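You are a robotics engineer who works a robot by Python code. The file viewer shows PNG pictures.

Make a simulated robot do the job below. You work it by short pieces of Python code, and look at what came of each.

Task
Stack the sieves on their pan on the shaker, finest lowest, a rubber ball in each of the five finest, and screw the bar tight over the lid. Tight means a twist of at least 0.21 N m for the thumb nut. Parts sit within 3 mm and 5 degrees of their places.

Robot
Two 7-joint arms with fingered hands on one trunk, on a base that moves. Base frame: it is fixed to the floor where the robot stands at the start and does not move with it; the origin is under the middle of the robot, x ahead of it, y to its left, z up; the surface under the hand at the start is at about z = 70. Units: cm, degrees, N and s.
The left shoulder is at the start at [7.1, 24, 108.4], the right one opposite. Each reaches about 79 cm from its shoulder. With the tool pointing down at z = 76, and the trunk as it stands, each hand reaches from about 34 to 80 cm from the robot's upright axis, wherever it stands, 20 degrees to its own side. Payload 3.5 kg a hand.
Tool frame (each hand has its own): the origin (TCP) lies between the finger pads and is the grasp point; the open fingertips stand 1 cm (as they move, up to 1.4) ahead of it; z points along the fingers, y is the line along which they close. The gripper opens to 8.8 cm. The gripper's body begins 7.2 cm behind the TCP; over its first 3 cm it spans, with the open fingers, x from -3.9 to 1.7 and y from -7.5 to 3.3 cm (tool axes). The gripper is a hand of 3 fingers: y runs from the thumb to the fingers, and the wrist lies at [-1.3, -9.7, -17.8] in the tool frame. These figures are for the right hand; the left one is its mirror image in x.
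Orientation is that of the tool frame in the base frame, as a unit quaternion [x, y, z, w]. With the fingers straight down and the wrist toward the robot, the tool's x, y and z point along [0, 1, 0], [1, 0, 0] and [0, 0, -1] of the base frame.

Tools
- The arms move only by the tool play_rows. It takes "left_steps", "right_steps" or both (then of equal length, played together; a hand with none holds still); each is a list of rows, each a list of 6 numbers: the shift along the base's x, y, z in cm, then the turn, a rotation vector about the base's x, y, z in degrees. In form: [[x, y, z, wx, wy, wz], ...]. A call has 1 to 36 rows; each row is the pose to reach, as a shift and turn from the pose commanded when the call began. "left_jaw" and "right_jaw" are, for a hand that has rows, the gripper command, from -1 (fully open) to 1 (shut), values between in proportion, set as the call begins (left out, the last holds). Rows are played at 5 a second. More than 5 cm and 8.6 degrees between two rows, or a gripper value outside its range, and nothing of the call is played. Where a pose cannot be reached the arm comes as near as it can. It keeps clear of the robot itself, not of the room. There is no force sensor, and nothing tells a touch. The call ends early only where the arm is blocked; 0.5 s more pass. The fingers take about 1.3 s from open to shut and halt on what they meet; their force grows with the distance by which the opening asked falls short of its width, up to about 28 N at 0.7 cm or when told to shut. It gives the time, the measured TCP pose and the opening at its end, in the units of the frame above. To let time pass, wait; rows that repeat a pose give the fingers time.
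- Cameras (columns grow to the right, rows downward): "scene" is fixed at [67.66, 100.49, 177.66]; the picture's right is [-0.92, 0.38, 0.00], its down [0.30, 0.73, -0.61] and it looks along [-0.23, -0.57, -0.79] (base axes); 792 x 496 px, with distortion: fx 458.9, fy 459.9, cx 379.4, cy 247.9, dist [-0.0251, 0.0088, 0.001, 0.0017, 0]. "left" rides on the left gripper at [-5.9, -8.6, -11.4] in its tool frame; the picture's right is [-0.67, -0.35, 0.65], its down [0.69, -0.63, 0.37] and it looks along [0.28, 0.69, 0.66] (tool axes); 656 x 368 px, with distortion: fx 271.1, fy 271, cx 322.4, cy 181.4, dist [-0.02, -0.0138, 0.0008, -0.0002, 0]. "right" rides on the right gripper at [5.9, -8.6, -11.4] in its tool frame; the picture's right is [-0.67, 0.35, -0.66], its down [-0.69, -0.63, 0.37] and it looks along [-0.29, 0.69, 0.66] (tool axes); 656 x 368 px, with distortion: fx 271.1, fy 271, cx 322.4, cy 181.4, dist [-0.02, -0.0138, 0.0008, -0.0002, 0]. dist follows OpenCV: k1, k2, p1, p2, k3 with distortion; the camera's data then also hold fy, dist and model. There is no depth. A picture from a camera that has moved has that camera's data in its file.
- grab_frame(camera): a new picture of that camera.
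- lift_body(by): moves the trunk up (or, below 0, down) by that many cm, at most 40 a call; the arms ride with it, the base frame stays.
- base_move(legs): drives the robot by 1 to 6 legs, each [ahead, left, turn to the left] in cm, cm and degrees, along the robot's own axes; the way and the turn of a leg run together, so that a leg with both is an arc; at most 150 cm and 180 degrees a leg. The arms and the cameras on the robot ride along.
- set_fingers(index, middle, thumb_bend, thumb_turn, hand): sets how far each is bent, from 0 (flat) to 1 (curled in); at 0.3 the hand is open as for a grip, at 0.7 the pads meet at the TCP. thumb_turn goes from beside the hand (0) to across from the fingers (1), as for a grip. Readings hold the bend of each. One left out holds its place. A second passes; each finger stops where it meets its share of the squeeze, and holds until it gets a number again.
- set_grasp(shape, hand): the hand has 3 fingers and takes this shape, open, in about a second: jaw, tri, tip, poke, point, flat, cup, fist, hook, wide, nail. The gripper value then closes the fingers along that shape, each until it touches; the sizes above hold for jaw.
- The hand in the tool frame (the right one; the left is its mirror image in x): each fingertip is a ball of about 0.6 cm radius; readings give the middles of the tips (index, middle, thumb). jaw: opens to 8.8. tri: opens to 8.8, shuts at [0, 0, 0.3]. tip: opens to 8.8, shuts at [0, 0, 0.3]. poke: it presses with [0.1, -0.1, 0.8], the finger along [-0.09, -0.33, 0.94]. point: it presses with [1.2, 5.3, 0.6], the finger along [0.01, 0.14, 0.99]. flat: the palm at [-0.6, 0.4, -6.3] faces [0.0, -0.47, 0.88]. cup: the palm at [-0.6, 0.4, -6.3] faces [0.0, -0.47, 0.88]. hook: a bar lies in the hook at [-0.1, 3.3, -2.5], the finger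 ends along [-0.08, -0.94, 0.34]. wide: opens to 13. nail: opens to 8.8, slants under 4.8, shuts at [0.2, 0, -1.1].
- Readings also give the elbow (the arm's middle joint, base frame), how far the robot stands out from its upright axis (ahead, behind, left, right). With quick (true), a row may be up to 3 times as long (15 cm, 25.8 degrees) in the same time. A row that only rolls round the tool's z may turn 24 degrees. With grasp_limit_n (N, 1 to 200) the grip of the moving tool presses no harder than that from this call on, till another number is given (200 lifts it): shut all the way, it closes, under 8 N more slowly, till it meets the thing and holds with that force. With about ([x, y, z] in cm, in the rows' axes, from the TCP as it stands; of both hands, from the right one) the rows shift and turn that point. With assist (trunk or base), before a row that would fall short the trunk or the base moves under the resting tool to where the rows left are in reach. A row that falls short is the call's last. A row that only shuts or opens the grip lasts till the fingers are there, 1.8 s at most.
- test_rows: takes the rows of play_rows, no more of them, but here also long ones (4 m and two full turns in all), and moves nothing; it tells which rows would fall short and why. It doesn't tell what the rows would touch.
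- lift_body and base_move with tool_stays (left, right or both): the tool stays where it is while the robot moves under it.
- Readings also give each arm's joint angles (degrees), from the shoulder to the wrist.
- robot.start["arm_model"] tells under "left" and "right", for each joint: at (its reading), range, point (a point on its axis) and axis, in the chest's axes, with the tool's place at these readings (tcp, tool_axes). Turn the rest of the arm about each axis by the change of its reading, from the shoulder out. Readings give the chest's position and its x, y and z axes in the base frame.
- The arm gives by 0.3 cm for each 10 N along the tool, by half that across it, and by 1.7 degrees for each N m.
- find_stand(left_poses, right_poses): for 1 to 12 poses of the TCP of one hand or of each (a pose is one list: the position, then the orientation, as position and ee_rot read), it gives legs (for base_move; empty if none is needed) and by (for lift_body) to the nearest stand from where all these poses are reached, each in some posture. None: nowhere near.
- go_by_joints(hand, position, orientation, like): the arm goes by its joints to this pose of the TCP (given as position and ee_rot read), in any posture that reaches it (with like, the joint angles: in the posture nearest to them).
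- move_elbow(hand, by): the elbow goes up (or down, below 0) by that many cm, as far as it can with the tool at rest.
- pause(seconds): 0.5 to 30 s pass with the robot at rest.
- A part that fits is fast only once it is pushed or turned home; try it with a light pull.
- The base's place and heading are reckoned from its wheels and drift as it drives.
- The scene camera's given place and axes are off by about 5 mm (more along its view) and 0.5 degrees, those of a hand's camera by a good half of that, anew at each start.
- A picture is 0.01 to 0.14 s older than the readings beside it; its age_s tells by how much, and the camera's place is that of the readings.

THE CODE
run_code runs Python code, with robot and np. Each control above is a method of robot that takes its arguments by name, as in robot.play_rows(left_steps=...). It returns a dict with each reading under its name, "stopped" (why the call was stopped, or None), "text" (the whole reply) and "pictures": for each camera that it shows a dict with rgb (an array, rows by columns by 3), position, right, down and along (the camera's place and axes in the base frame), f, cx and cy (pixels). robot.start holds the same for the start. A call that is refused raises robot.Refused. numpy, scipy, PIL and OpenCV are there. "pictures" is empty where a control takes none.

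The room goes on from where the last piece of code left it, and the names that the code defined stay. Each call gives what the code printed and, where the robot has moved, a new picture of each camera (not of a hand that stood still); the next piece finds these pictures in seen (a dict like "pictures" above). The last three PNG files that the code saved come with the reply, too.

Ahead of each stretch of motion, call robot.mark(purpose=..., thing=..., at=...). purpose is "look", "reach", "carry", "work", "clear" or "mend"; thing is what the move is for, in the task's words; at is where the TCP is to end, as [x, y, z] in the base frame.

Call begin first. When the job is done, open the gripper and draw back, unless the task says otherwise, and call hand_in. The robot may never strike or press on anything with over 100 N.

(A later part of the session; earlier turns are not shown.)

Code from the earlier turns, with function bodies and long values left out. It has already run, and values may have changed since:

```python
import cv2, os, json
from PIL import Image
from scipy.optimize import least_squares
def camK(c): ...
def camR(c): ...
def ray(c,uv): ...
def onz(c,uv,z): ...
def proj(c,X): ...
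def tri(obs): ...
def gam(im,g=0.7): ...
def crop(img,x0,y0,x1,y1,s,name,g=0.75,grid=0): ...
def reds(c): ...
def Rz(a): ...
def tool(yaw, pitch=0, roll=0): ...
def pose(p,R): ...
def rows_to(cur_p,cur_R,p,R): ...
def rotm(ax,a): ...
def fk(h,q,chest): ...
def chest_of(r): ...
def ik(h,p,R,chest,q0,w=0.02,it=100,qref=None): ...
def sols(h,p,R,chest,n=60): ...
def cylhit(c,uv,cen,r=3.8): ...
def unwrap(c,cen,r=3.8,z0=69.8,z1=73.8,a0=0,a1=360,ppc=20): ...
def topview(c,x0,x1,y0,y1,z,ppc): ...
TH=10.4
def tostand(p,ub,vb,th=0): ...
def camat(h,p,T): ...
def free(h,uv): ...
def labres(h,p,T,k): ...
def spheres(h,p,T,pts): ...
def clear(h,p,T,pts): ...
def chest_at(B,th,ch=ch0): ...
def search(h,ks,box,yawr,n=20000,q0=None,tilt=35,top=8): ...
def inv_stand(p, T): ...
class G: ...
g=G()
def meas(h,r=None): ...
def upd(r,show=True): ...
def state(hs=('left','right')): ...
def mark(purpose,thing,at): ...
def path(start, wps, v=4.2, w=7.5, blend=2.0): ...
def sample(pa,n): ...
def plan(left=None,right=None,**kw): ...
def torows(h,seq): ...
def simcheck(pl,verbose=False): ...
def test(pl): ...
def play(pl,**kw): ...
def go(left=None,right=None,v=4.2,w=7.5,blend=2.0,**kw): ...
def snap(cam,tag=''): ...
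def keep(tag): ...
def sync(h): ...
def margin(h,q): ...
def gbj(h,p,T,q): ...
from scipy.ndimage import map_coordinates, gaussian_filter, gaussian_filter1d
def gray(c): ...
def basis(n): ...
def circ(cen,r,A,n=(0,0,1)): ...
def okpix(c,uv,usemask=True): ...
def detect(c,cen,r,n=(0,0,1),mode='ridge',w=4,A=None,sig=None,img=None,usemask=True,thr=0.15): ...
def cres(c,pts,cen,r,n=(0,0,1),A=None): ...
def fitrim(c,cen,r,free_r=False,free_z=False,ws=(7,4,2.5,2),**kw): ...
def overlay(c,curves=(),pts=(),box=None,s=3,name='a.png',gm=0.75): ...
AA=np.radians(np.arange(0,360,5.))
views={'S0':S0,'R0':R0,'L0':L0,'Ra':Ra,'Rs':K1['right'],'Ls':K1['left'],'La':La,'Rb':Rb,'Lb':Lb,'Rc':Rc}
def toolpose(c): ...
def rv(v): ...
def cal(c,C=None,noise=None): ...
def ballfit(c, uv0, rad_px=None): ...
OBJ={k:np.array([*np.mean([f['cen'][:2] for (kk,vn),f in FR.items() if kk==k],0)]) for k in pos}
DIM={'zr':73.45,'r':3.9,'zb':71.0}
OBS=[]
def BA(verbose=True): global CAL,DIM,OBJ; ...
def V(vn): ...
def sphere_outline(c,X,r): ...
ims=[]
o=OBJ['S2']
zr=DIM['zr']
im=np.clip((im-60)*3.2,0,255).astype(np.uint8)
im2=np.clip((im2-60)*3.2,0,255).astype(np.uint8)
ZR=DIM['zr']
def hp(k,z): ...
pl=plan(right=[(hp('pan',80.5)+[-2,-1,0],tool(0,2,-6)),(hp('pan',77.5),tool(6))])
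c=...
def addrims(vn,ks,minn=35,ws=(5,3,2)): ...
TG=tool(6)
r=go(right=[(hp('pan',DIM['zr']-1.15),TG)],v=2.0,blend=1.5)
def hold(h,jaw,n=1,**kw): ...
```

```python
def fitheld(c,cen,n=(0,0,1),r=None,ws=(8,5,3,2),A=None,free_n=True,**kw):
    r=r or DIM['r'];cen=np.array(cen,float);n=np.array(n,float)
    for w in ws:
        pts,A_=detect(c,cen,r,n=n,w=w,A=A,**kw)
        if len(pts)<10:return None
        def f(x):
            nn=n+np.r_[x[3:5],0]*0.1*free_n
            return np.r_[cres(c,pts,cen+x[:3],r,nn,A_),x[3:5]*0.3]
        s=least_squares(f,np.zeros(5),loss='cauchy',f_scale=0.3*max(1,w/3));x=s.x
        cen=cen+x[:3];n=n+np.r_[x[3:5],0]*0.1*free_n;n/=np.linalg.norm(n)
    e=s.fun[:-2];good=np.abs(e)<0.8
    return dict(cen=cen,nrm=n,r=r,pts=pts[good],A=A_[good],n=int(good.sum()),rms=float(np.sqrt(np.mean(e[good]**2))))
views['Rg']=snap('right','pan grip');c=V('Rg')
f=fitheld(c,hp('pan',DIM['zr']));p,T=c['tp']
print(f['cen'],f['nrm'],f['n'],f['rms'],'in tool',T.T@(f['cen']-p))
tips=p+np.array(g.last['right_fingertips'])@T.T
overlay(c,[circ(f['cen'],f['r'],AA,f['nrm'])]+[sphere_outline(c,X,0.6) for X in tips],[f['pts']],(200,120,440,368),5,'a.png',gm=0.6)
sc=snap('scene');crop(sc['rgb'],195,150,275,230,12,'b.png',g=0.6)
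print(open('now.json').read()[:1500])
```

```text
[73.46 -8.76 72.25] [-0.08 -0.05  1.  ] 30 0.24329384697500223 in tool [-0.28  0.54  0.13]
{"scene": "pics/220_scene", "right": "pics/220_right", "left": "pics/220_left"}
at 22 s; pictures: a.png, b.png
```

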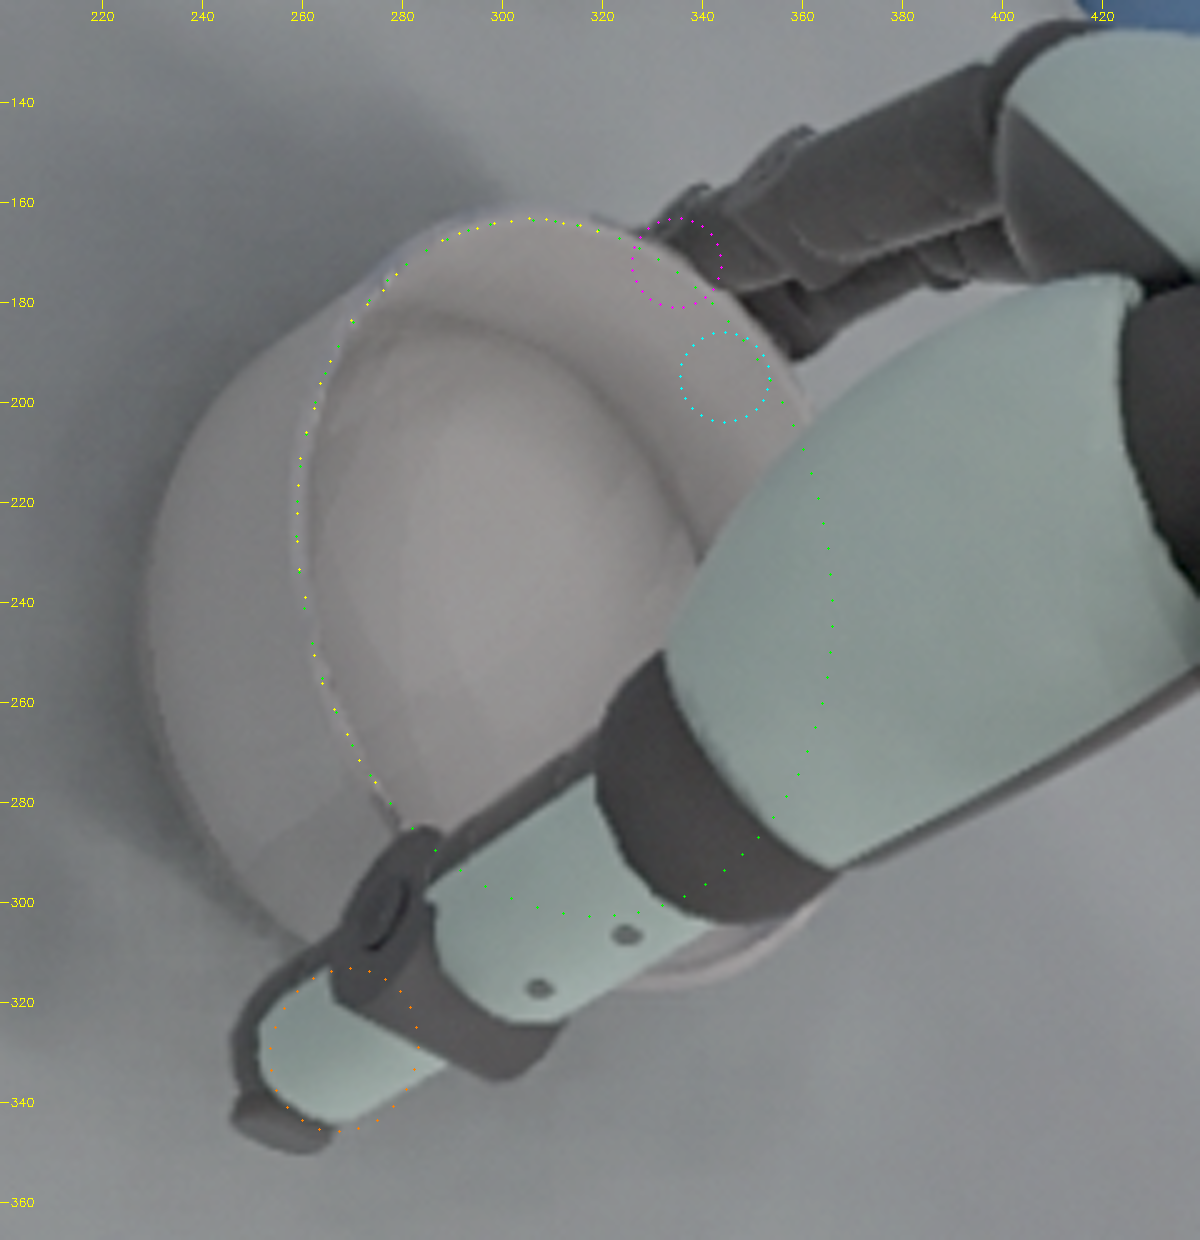

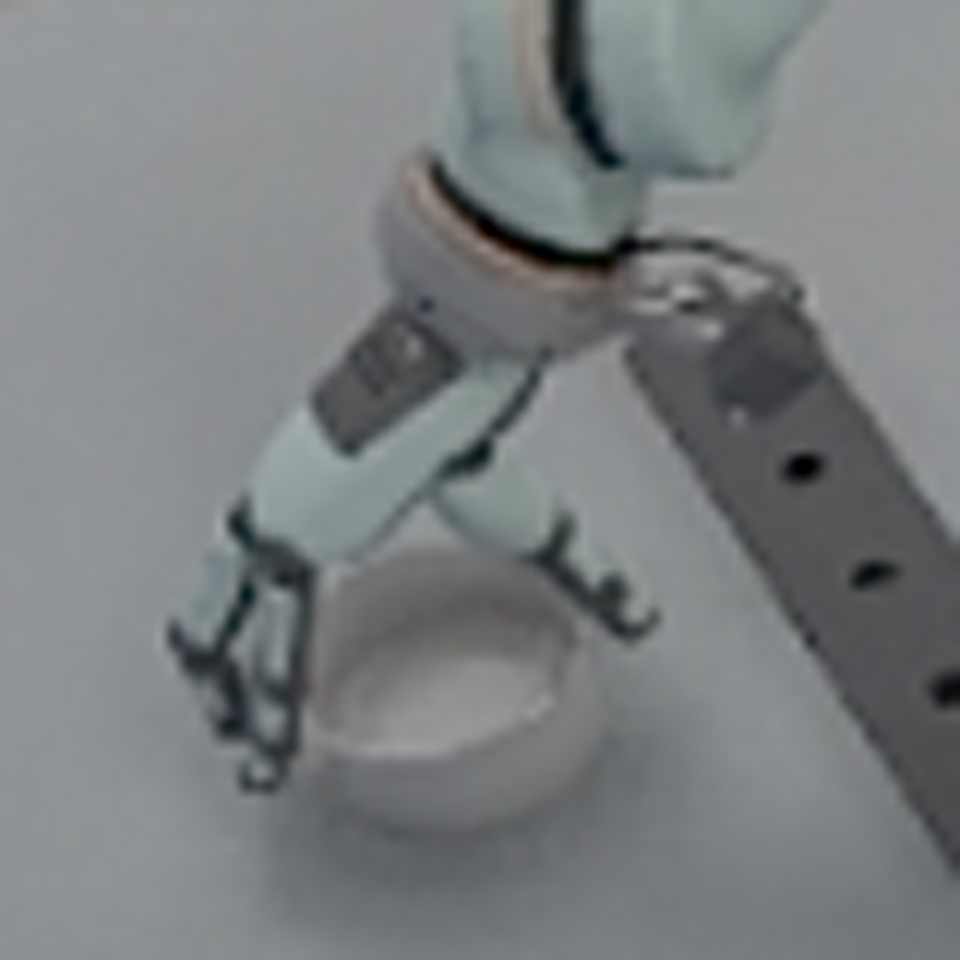

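```python
occG=np.zeros((368,656),np.uint8)
cv2.fillPoly(occG,[np.array([(240,345),(243,318),(262,302),(272,284),(285,280),(314,264),(327,246),(335,225),(355,203),(345,190),(325,172),(335,150),(400,118),(490,143),(580,190),(700,150),(700,400),(480,400),(440,260),(400,285),(366,298),(352,308),(340,309),(320,315),(305,340),(268,355)])],1)
def withocc(c,o=None):
    c=dict(c);c['occ']=occG if o is None else o;return c
c=withocc(V('Rg'))
f=fitheld(c,hp('pan',DIM['zr']),ws=(5,3,2),A=np.radians(np.arange(0,360,3.)))
print(f['cen'],f['nrm'],f['n'],f['rms'],'in tool',T.T@(f['cen']-p))
overlay(c,[circ(f['cen'],f['r'],AA,f['nrm']),circ(hp('pan',DIM['zr']),DIM['r'],AA)],[f['pts']],(200,120,440,368),5,'a.png',gm=0.6)
```

```text
[73.47 -8.76 72.24] [-0.08 -0.04  1.  ] 42 0.2726487022348443 in tool [-0.28  0.55  0.14]
at 22 s; pictures: a.png
```

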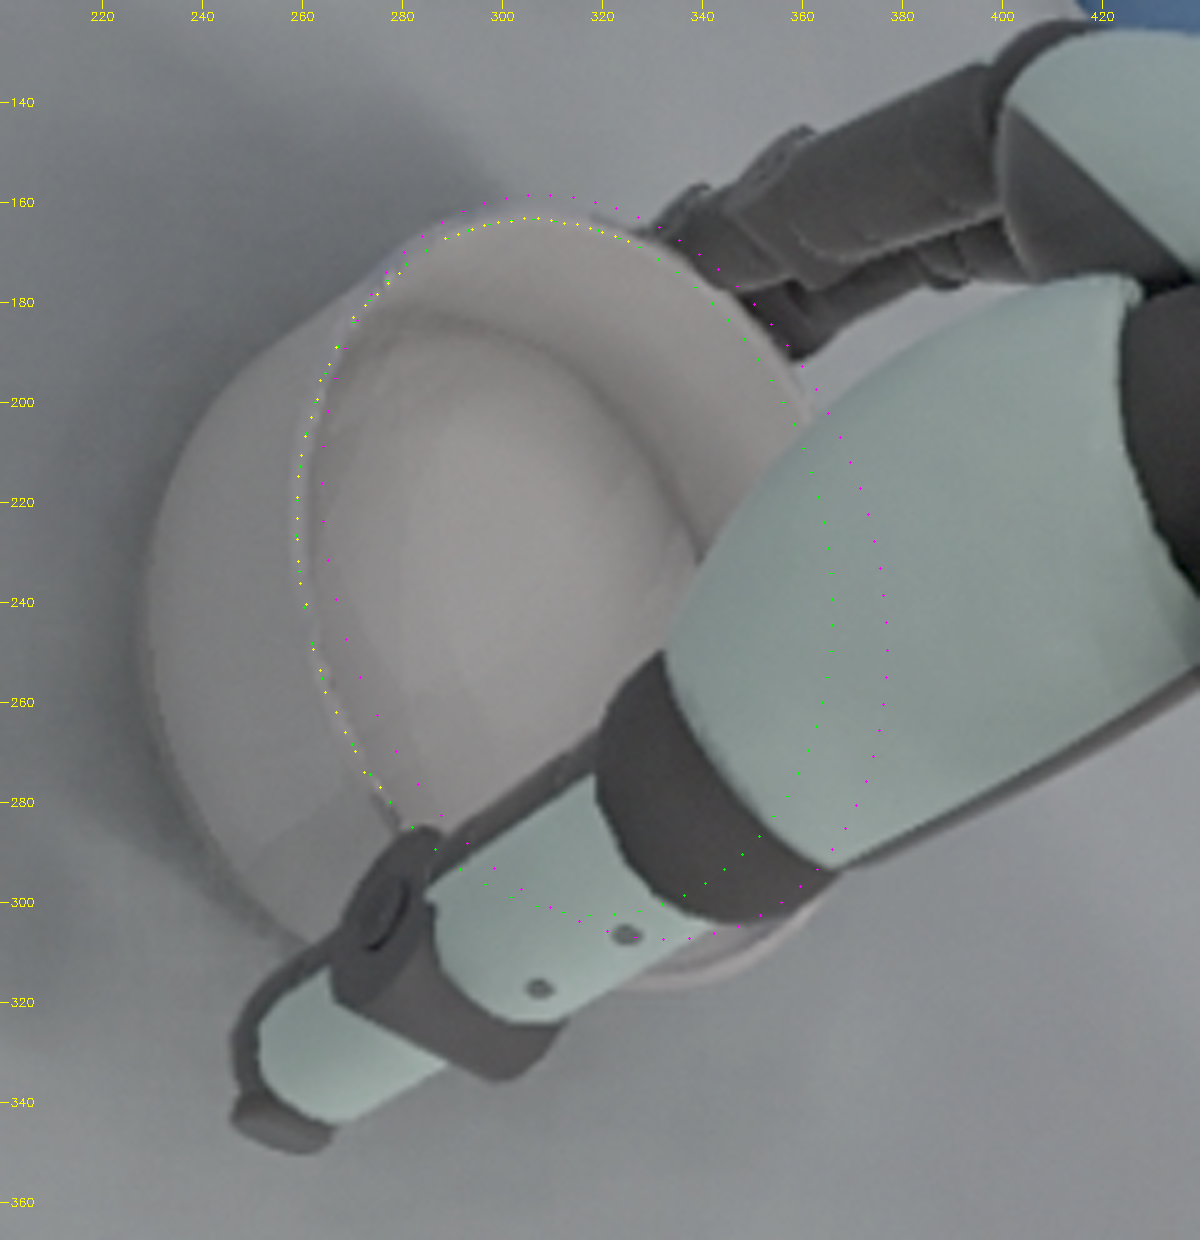

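```python
def hess(c,sg=1.3):
    key='hess%g'%sg
    if key not in c:
        im=c['rgb'].astype(float).mean(2)
        c[key]=[gaussian_filter(im,sg,order=o)*sg*sg for o in [(0,2),(1,1),(2,0)]]
    return c[key]
def rscore(c,cens,r,n=(0,0,1),A=None,clip=2.0):
    if A is None:A=np.radians(np.arange(0,360,5.))
    Hxx,Hxy,Hyy=hess(c);base=circ([0,0,0],r,A,n);c0=cens.mean(0)
    t=proj(c,circ(c0,r,A+1e-3,n))-proj(c,circ(c0,r,A,n));t/=np.linalg.norm(t,axis=1)[:,None];nx,ny=t[:,1],-t[:,0]
    uv=proj(c,(cens[:,None]+base[None]).reshape(-1,3));ok=okpix(c,uv).reshape(len(cens),-1)
    h=[map_coordinates(H,[uv[:,1],uv[:,0]],order=1,mode='nearest').reshape(len(cens),-1) for H in (Hxx,Hxy,Hyy)]
    v=-(h[0]*nx*nx+2*h[1]*nx*ny+h[2]*ny*ny)
    return (np.clip(v,-0.3*clip,clip)*ok).sum(1)
def gridfit(c,cen,r=None,span=(0.9,0.9,0.4),step=0.08,n=(0,0,1),A=None):
    r=r or DIM['r']
    G_=np.stack(np.meshgrid(*[np.arange(-s,s+1e-6,step) for s in span],indexing='ij'),-1).reshape(-1,3)+cen
    s=rscore(c,G_,r,n,A);return G_[np.argmax(s)],s.max()
g0,s=gridfit(c,hp('pan',DIM['zr']));print(g0,s)
f=fitheld(c,g0,ws=(3,2),A=np.radians(np.arange(0,360,3.)))
print(f['cen'],f['nrm'],f['n'],f['rms'],'in tool',T.T@(f['cen']-p))
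overlay(c,[circ(f['cen'],f['r'],AA,f['nrm']),circ(f['cen']-2.85*f['nrm'],3.96,AA,f['nrm'])],[f['pts']],(200,120,440,368),5,'a.png',gm=0.6)
```

```text
[72.54 -8.66 73.45] 63.5988150139331
[72.56 -8.62 73.44] [0.   0.01 1.  ] 46 0.2619202285326061 in tool [-0.05 -0.35 -1.06]
at 22 s; pictures: a.png
```

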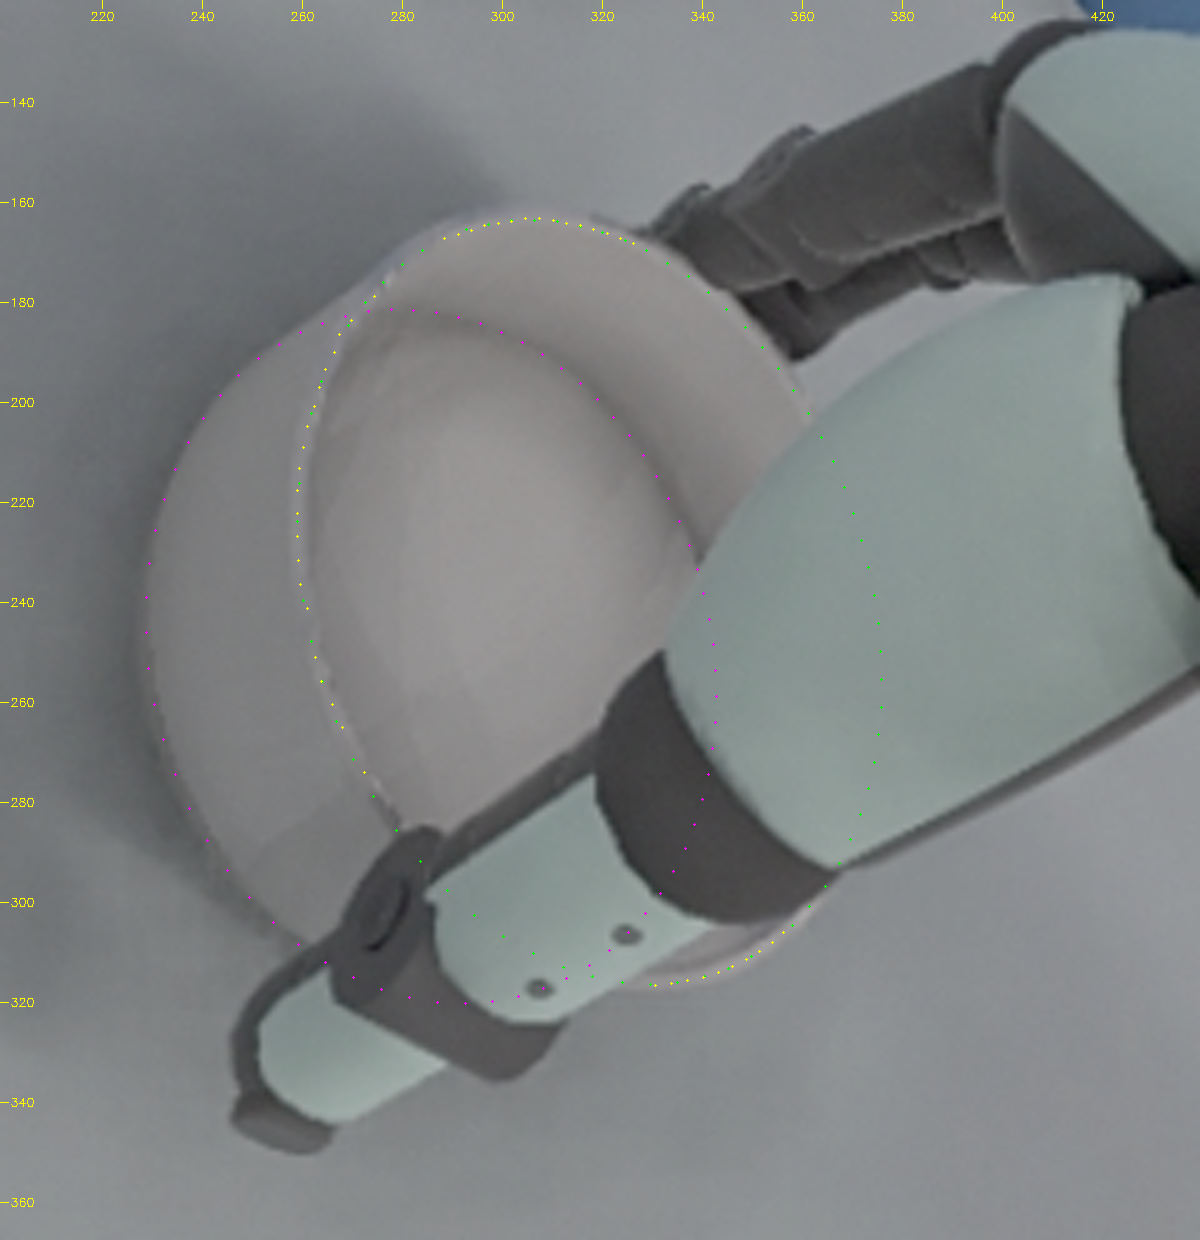

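```python
def fitcirc_multi(vns,cen,r,mode='ridge',ws=(4,2.5,2),fix_r=False,**kw):
    cen=np.array(cen,float);cs=[V(v) if isinstance(v,str) else v for v in vns]
    for w in ws:
        D=[detect(c,cen,r,w=w,mode=mode,**kw) for c in cs]
        s=least_squares(lambda x:np.concatenate([cres(c,p,cen+x[:3],r+x[3]*(not fix_r),A=A) for c,(p,A) in zip(cs,D) if len(p)]),np.zeros(4),loss='cauchy',f_scale=0.4)
        cen=cen+s.x[:3];r+=s.x[3]*(not fix_r)
    return cen,r,np.median(np.abs(s.fun)),D
cen,r_,e,D=fitcirc_multi(['S0','R0','L0','Ls'],[48.7,22,75.9],4.3,sig=1.0);print(cen,r_,e)
RING=cen;RR=r_
for nm,obs in [('tipR',[('S0',(306.3,122.8)),('R0',(303.5,19))]),('tipL',[('S0',(338.5,160.3)),('L0',(383.3,83.5))]),('shR',[('S0',(308.1,134.3)),('R0',(284.3,45))]),('shL',[('S0',(339.7,171.3)),('L0',(398.5,101.5))])]:
    print(nm,tri([(V(v),uv) for v,uv in obs]))
overlay(V('R0'),[circ(cen,r_,AA),circ(cen,r_-0.4,AA),circ(cen,r_+0.4,AA)],[],(60,100,200,215),9,'a.png',gm=0.55)
NU=Rz(TH)@np.array([1.,0,0]);NV=Rz(TH)@np.array([0,1.,0])
SH=np.array([cen[0],cen[1],0])
def W(du,dv,z): return SH+du*NU+dv*NV+np.array([0,0,z])
TR_=tool(TH+8);TL_=tool(TH-8)
pl=plan(right=[(hp('pan',78.5),TG),(hp('pan',82)+[-4,1,0],TG),(W(-3,-18,83),tool(12)),(W(-8.5,-10,83),TR_)]);simcheck(pl,True)
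```

```text
[48.53 21.76 76.24] 4.078825755875613 0.15598078402606513
tipR (array([ 49.83,  14.45, 113.08]), [array([0.1, 0.2]), array([ 0.5, -0. ])])
tipL (array([ 47.27,  29.15, 113.02]), [array([-0.1, -0.1]), array([0. , 0.2])])
shR (array([ 49.85,  14.39, 109.9 ]), [array([-0.2, -0.2]), array([-0.7,  0.1])])
shL (array([ 47.23,  29.16, 109.93]), [array([-0.1, -0.1]), array([0. , 0.4])])
[73.  -8.6 73.2] [ 65.  52. -60.  59.  69. -49.  48.] [ 38. -22.  99.] [19.  71.9] 0.0
[72.8 -8.5 76.1] [ 66.  55. -60.  64.  71. -53.  51.] [ 38. -23. 101.] [18.9 74.8] 0.0
[71.4 -8.2 79.4] [ 67.  60. -59.  73.  72. -58.  56.] [ 38. -25. 102.] [17.8 78.1] 0.0
[68.4 -7.1 81.5] [ 66.  65. -59.  85.  71. -64.  65.] [ 37. -27. 104.] [15.4 80.2] 0.0
[65.1 -5.4 82.2] [ 65.  68. -59.  95.  69. -68.  73.] [ 36. -28. 104.] [12.5 80.9] 0.0
[61.4 -3.4 82.4] [ 64.  70. -59. 105.  67. -72.  82.] [ 35. -29. 105.] [ 9.8 81.1] 0.0
[57.9 -1.5 82.5] [ 63.  70. -60. 113.  66. -77.  89.] [ 35. -29. 105.] [ 8.1 81.2] 0.0
[54.2  0.5 82.7] [ 63.  70. -61. 121.  65. -83.  97.] [ 35. -29. 104.] [ 7.5 81.4] 0.0
[50.8  2.5 82.9] [ 63.  68. -62. 127.  65. -89. 104.] [ 35. -29. 104.] [ 8.3 81.6] 0.0
[47.4  5.  83. ] [ 64.  65. -64. 132.  66. -97. 111.] [ 36. -27. 103.] [ 6.  81.7] 0.0
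[44.6  7.8 83. ] [  66.   59.  -66.  135.   67. -104.  117.] [ 37. -25. 102.] [ 2.8 81.7] 0.0
[42.5  9.8 83. ] [  67.   55.  -68.  137.   68. -109.  121.] [ 38. -23. 101.] [ 1.6 81.7] 0.0
[42.  10.4 83. ] [  68.   54.  -68.  137.   69. -111.  123.] [ 39. -22. 101.] [ 1.6 81.7] 0.0
right rows 13 post clr 1.6@11 zmin 71.9 err 0.0 margin 7 q [  68.   54.  -68.  137.   69. -111.  123.] elb [ 39. -22. 101.]
at 22 s; pictures: a.png
```

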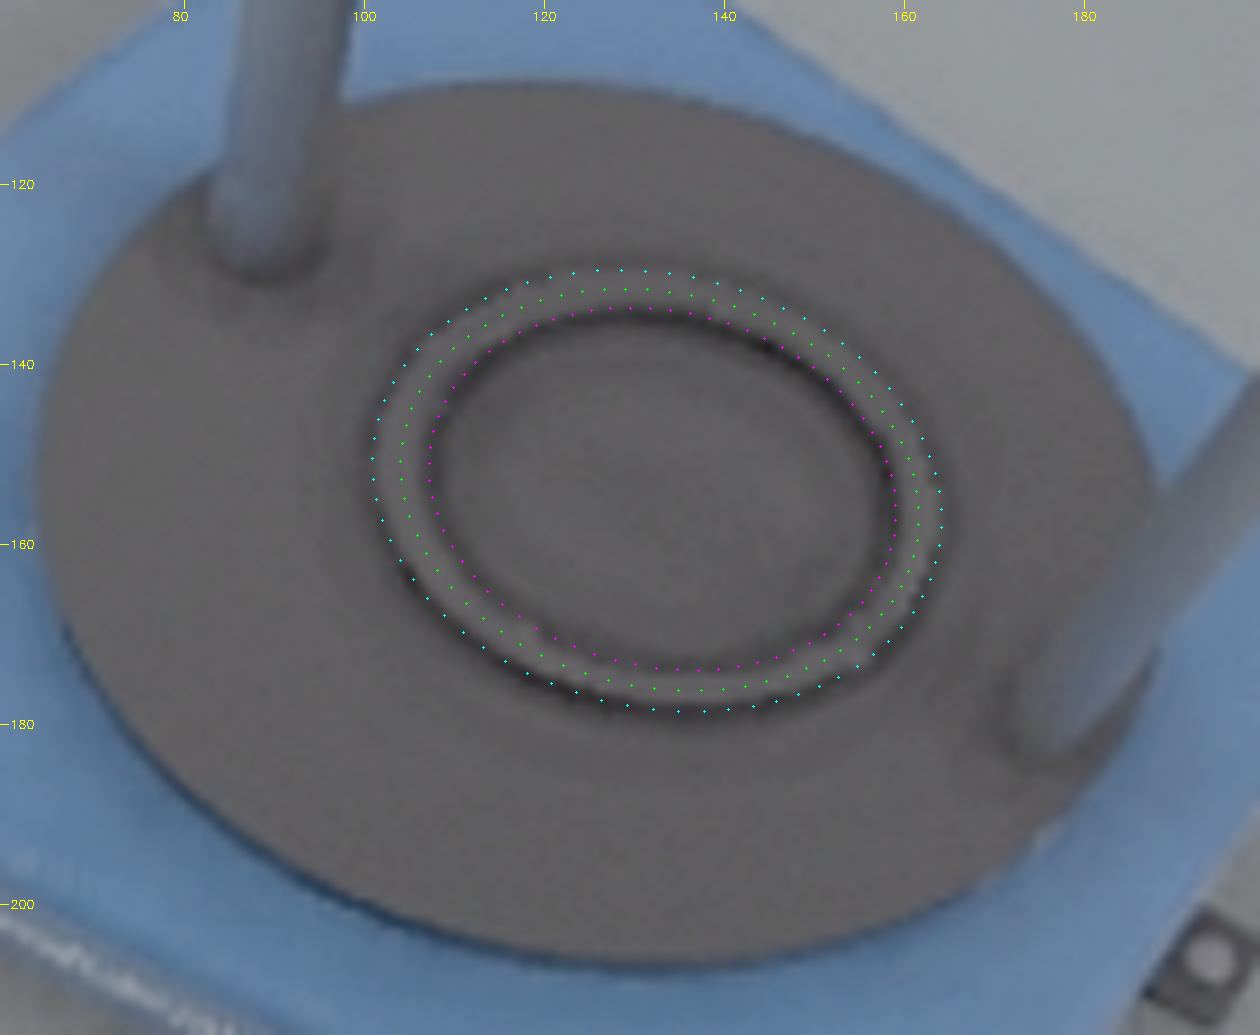

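```python
TH=10.0;NU=Rz(TH)@np.array([1.,0,0]);NV=Rz(TH)@np.array([0,1.,0])
POSTS=[np.array([49.84,14.42]),np.array([47.25,29.15])]
TR_=tool(TH+8);TL_=tool(TH-8)
g.held={}
def heldpose(h,vn,guess=None,show='a.png',span=(0.7,0.7,0.5),tilts=(0,)):
    c=withocc(V(vn));p,T=c['tp']
    gl=np.array(guess if guess is not None else [0,-0.35,-1.06]);best=None
    for tx in tilts:
      for ty in tilts:
        n=T@np.array([np.radians(tx),np.radians(ty),-1]);n/=np.linalg.norm(n)
        g0,s=gridfit(c,p+T@gl,span=span,n=n,step=0.08 if len(tilts)==1 else 0.12)
        if best is None or s>best[0]:best=(s,g0,n)
    f=fitheld(c,best[1],best[2],ws=(3,2),A=np.radians(np.arange(0,360,3.)))
    loc=T.T@(f['cen']-p);nl=T.T@f['nrm']
    print('held',vn,'tool',loc,'tilt(deg, tool x,y)',np.degrees(nl[:2]),'world',f['cen'],'n',f['n'],'rms %.2f'%f['rms'])
    g.held[h]=(loc,nl)
    if show:overlay(c,[circ(f['cen'],f['r'],AA,f['nrm']),circ(f['cen']-2.85*f['nrm'],3.96,AA,f['nrm'])],[f['pts']],(170,120,440,368) if h=='right' else (205,120,475,368),4,show,gm=0.6)
    return f
mark('carry','pan',W(0,0,78))
go(right=[(hp('pan',77),TG)],v=2.5,blend=1.5);state(['right']);print(g.last['right_fingertips'])
views['Rh']=snap('right','pan lifted');f=heldpose('right','Rh',tilts=(-6,0,6))
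```

```text
right [72.95 -8.51 76.94] w 8.02 q [ 68.  56. -61.  64.  72. -53.  51.] elb [ 38. -23. 101.]  err [-0.01  0.05 -0.06] [-0.34  0.31 -0.25]
t 22.8 chest [2.77, 13.28, 109.19] base [-0.84, 12.51, 10.9]
[[0.48, 4.43, 0.38], [-0.89, 4.07, 0.42], [0.07, -4.89, 0.17]]
held Rh tool [-0.11 -0.3  -0.79] tilt(deg, tool x,y) [ 1.03 -1.66] world [72.69 -8.67 77.74] n 41 rms 0.31
at 23 s; pictures: scene, right, a.png
```

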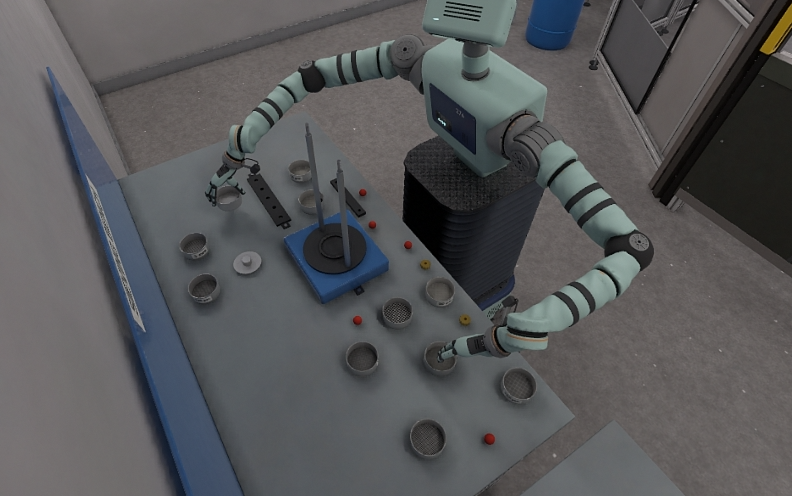

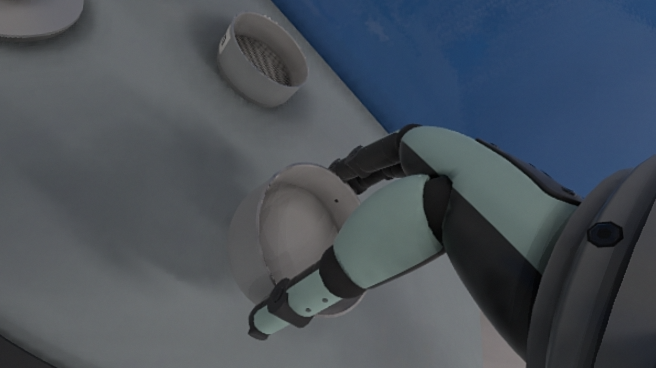

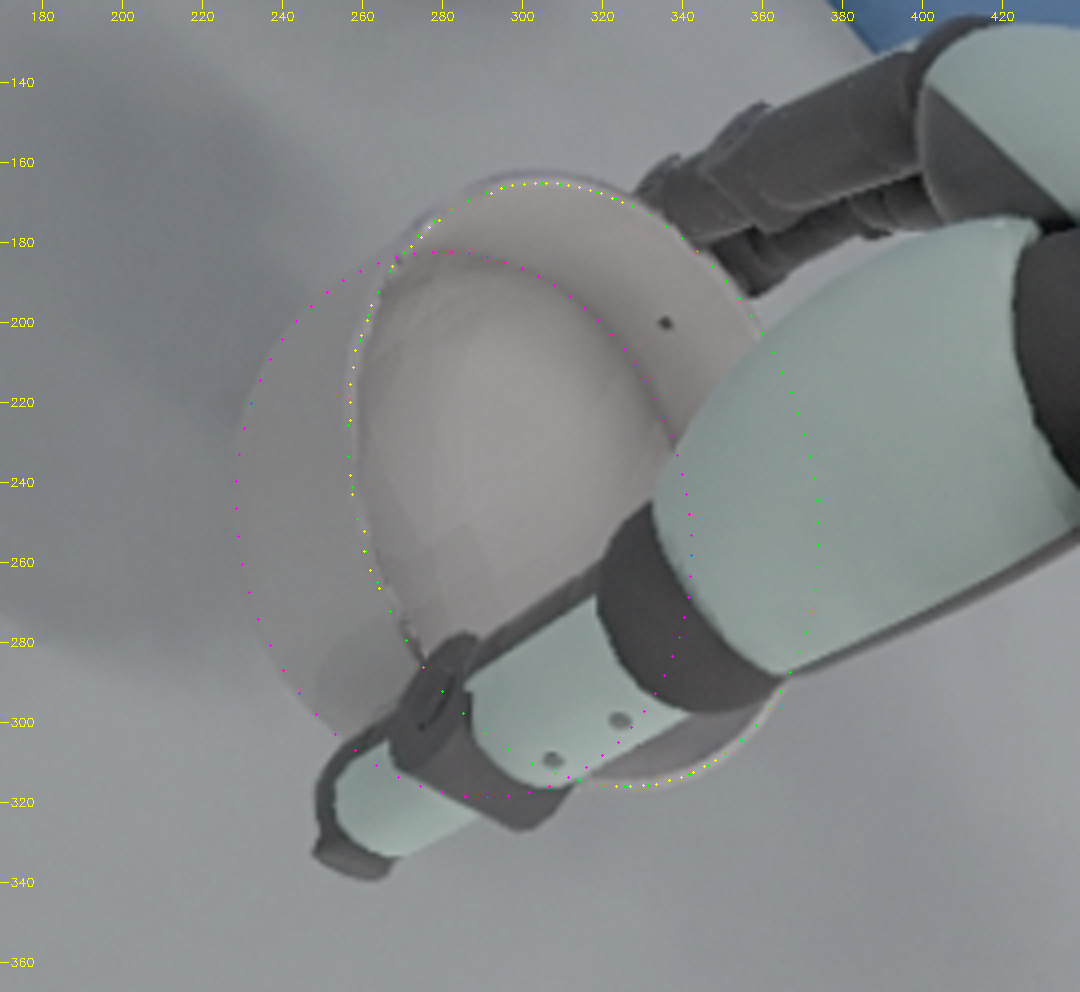

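```python
r=upd(robot.pause(seconds=1));print(r['right_width'],r['right_fingertips'],r['clock'])
views['Rh2']=snap('right','pan lifted');f=heldpose('right','Rh2',guess=g.held['right'][0],tilts=(-3,0,3),span=(.4,.4,.4))
d=np.abs(views['Rh2']['rgb'].astype(float)-views['Rh']['rgb']).mean(2)
Image.fromarray(cv2.resize(np.clip(gaussian_filter(d,0.7)[120:,170:440]*15,0,255).astype(np.uint8),None,fx=3,fy=3)).save('b.png')
```

```text
8.02 [[0.48, 4.43, 0.38], [-0.89, 4.07, 0.42], [-0.15, -4.93, 0.18]] 23.8
held Rh2 tool [-0.14 -0.31 -0.81] tilt(deg, tool x,y) [ 0.74 -1.05] world [72.68 -8.71 77.76] n 42 rms 0.25
at 24 s; pictures: scene, a.png, b.png
```

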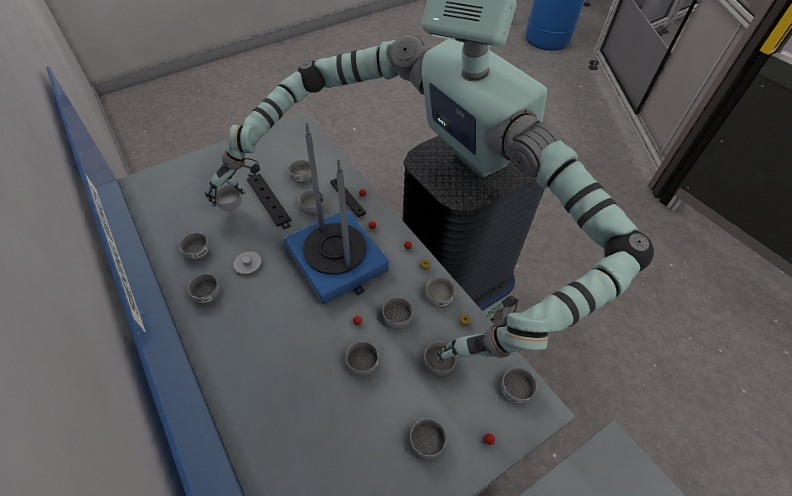

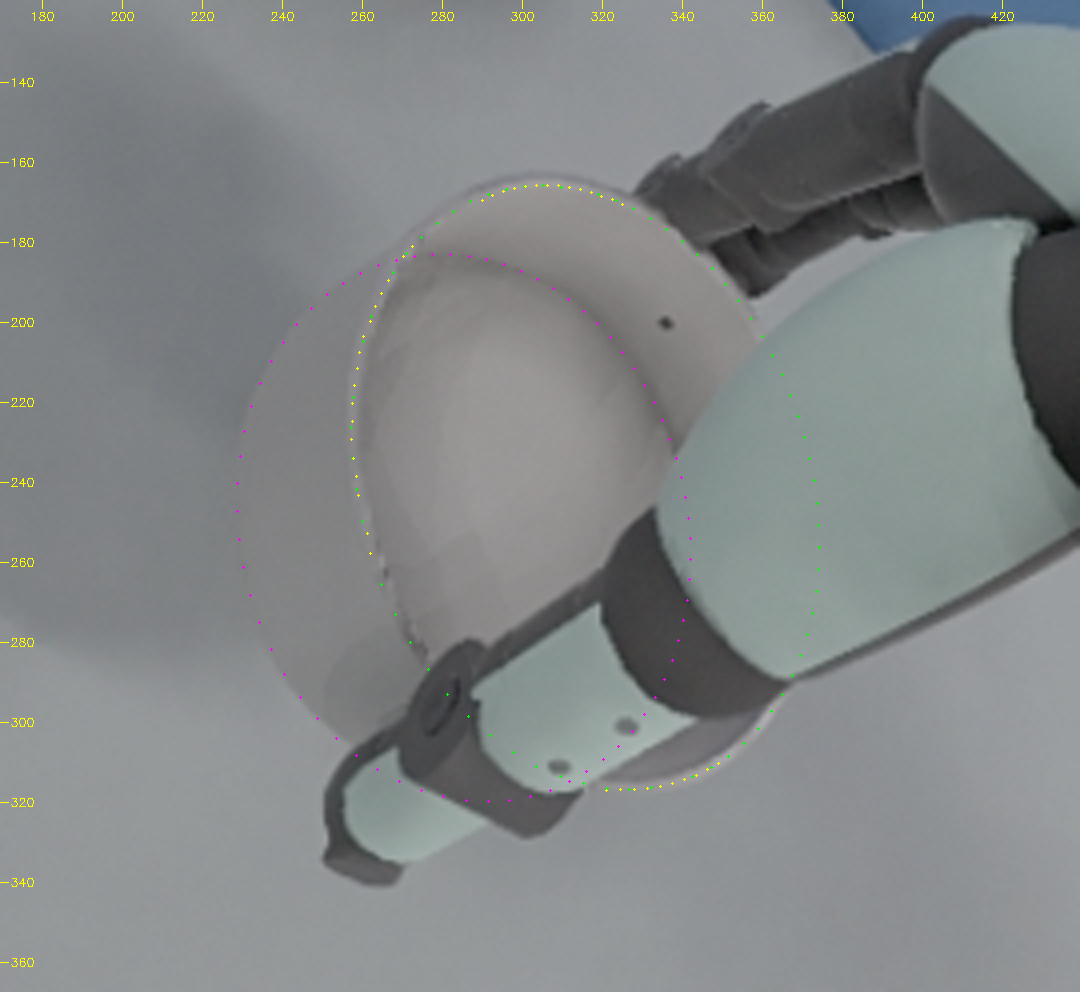

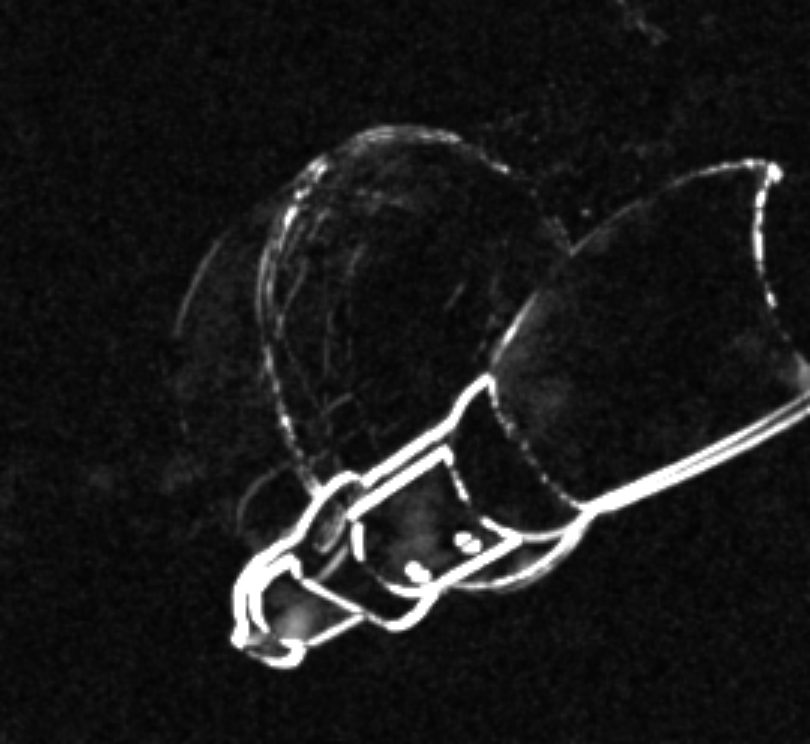

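```python
pl=plan(right=[(hp('pan',81.5)+[-5,1,0],TG),(W(-3,-19,83),tool(12)),(W(-10,-11,83),TR_),(W(-10,-6.5,83),TR_)],v=3.6);simcheck(pl)
if test(pl):
    play(pl);state(['right']);print(g.last['right_fingertips'])
    views['Ri']=snap('right','front of shaker');f=heldpose('right','Ri',guess=g.held['right'][0],tilts=(-3,0,3),span=(.4,.4,.4))
    c=V('Ri');overlay(c,[circ(RING,RR,AA),circ(RING,RR-0.35,AA),circ(RING,RR+0.35,AA)],[],(80,0,380,250),4,'b.png',gm=0.5)
```

```text
right rows 15 post clr 2.3@12 zmin 76.2 err 0.0 margin 5 q [  72.   46.  -72.  136.   73. -120.  133.] elb [ 40. -18. 100.]
right [40.02 13.63 82.94] w 7.95 q [  71.   46.  -71.  136.   72. -118.  131.] elb [ 40. -18. 100.]  err [ 0.21  0.01 -0.06] [0.02 0.41 0.14]
t 27.3 chest [2.48, 13.31, 109.4] base [-0.84, 12.51, 10.9]
[[0.43, 4.29, 0.41], [-0.84, 4.24, 0.39], [-0.01, -4.8, 0.2]]
held Ri tool [ 0.   -0.33 -0.9 ] tilt(deg, tool x,y) [-2.94 -1.27] world [39.65 13.53 83.92] n 50 rms 0.19
at 27 s; pictures: scene, right, a.png, b.png
```

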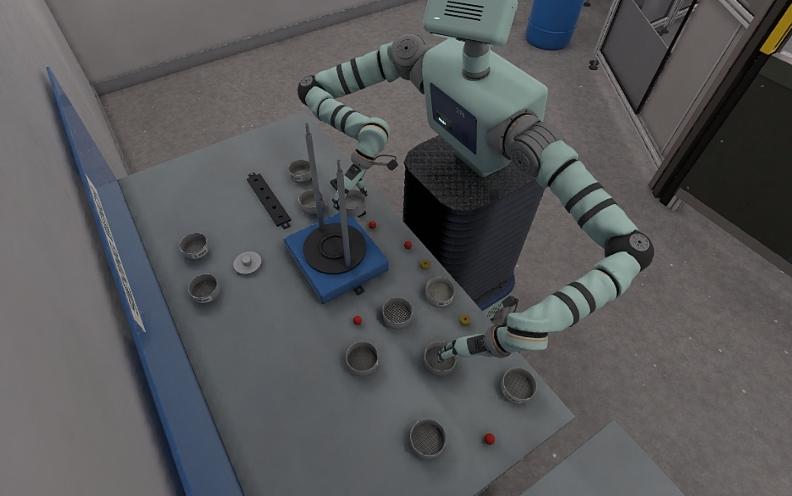

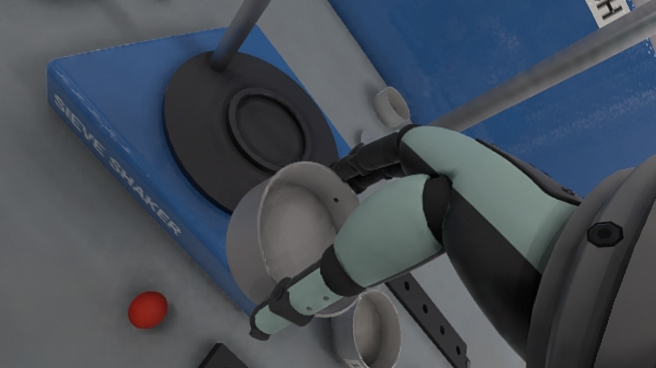

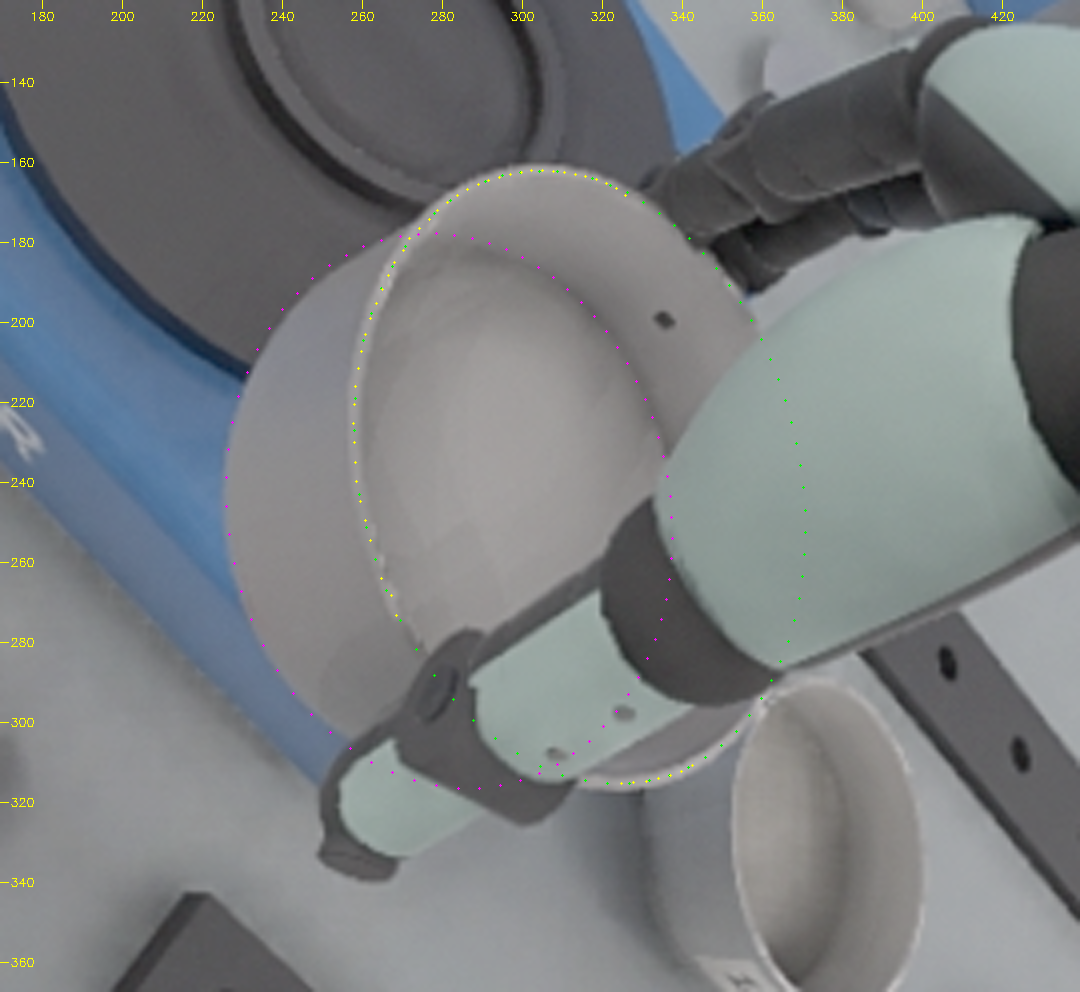

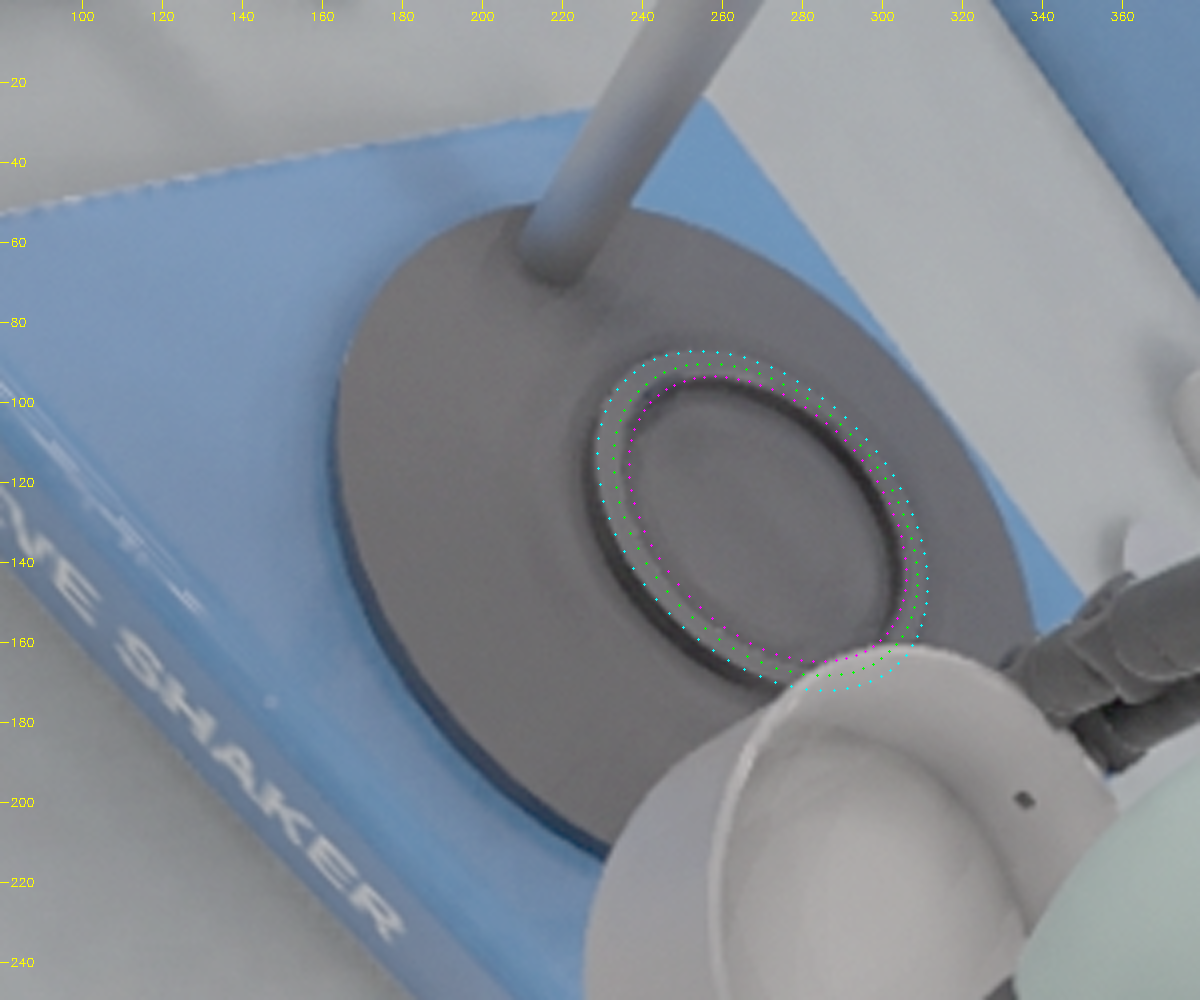

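```python
OBJ['ring']=RING.copy();DIM['rr']=RR
def addring(vn,A=None):
    c=V(vn);pts,A_=detect(c,OBJ['ring'],DIM['rr'],w=2.5,sig=1.0 if vn in('S0','R0','L0','Ls') else 2.2,A=A)
    OBS.append(dict(kind='rim',k='ring',r='rr',vn=vn,pts=pts[::2],A=A_[::2],sig=1.0));return pts
for vn in ['S0','R0','L0','Ls']:addring(vn)
pts=addring('Ri',np.radians(np.arange(-60,200,4.)))
def addballs(vn,ks='ABCDE'):
    c=V(vn)
    for ce,a in reds(c):
        X=onz(c,ce,DIM['zb'])
        for k in ks:
            if np.linalg.norm(X[:2]-OBJ[k])<1.5:
                uv,ang=ballfit(c,ce);OBS.append(dict(kind='ball',k=k,vn=vn,uv=uv));print(k,vn,onz(c,uv,DIM['zb']),'rad',np.sin(ang)*np.linalg.norm(X-c['position']))
addballs('Ri');addrims('Ri',['S4'])
BA()
def nearA(c,cen,half=70,step=3.):
    d=c['position']-cen;a=np.degrees(np.arctan2(d[1],d[0]));return np.radians(np.arange(a-half,a+half,step))
for vn,cen,n in [('Rb',hp('S2',DIM['zr']),np.array([0,0,1.])),('Rp',hp('pan',DIM['zr']),np.array([0,0,1.])),('Lb',hp('S6',DIM['zr']),np.array([0,0,1.])),('Ri',None,None)]:
    c=withocc(V(vn))
    if cen is None:
        f=heldpose('right','Ri',guess=g.held['right'][0],tilts=(-3,0,3),span=(.3,.3,.3),show=None);cen=f['cen'];n=f['nrm']
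    pts,A=detect(c,cen-2.8*n,3.96,n=n,mode='down',w=3,A=nearA(c,cen),sig=0.8)
    s=least_squares(lambda x:cres(c,pts,cen-x[0]*n,x[1],n,A),[2.8,3.96],loss='cauchy',f_scale=0.3);print(vn,s.x,len(pts),np.median(np.abs(s.fun)))
    s=least_squares(lambda x:cres(c,pts,cen-x[0]*n,3.96,n,A),[2.8],loss='cauchy',f_scale=0.3);print(vn,s.x,len(pts),np.median(np.abs(s.fun)))
c=V('Ri');RING=OBJ['ring']
overlay(c,[circ(RING,4.4,AA),circ(RING-[0,0,0.5],4.4,AA),circ(RING,3.8,AA),circ(RING-[0,0,0.5],3.8,AA)],[],(215,75,325,180),11,'b.png',gm=0.45)
```

```text
A Ri [33.92 14.49 71.06] rad 1.1711149663793268
Ri S4 [86.04 19.03 73.34] 78 0.18
left [-0.03  0.29  0.06  0.19  0.19  0.06] +- [0.12 0.12 0.15 0.09 0.09 0.11]
right [-0.02  0.14  0.38 -0.32 -0.02 -0.01] +- [0.13 0.12 0.14 0.07 0.09 0.1 ]
scene [ 0.1   0.13  0.3  -0.    0.17 -0.06] +- [0.27 0.22 0.26 0.11 0.11 0.09]
pre [-0.   -0.09 -0.1 ] +- [0.08 0.11 0.09]
{'zr': (73.49, 0.151), 'r': (3.881, 0.007), 'zb': (71.091, 0.159), 'rr': (4.084, 0.014)}
{'S0': 0.34, 'R0': 0.38, 'L0': 0.41, 'Ra': 0.53, 'Rs': 0.33, 'Ls': 0.34, 'La': 0.41, 'Rb': 0.42, 'Lb': 0.27, 'Rp': 0.42, 'Ri': 0.36}
S1 [ 47.97 -16.41]; S2 [48.66 -1.2 ]; pan [73.   -8.56]; S3 [86.06  2.81]; S4 [85.76 19.01]; S5 [26.4  44.66]; S6 [39.8  46.27]; S7 [53.04 54.7 ]; S8 [35.26 62.03]; S9 [21.22 75.3 ]; S10 [46.55 77.93]; A [34.08 14.51]; B [31.8   0.41]; C [27.27 25.91]; D [50.17 43.73]; E [33.56 83.07]; ring [48.53 21.76 76.29]
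Rb [2.91 3.86] 39 0.09664708861535828
Rb [2.73] 39 0.46798374580224145
Rp [2.85 3.89] 42 0.13035894462079856
Rp [2.64] 42 0.3401871323527586
Lb [3.08 3.7 ] 47 0.1333518632562845
Lb [2.72] 47 0.2560401026081134
held Ri tool [-0.03 -0.27 -0.92] tilt(deg, tool x,y) [-2.96 -1.27] world [39.81 13.53 83.91] n 50 rms 0.19
Ri [3.37 3.74] 36 0.15454262112311828
Ri [2.89] 36 0.8645926702449753
at 27 s; pictures: b.png
```

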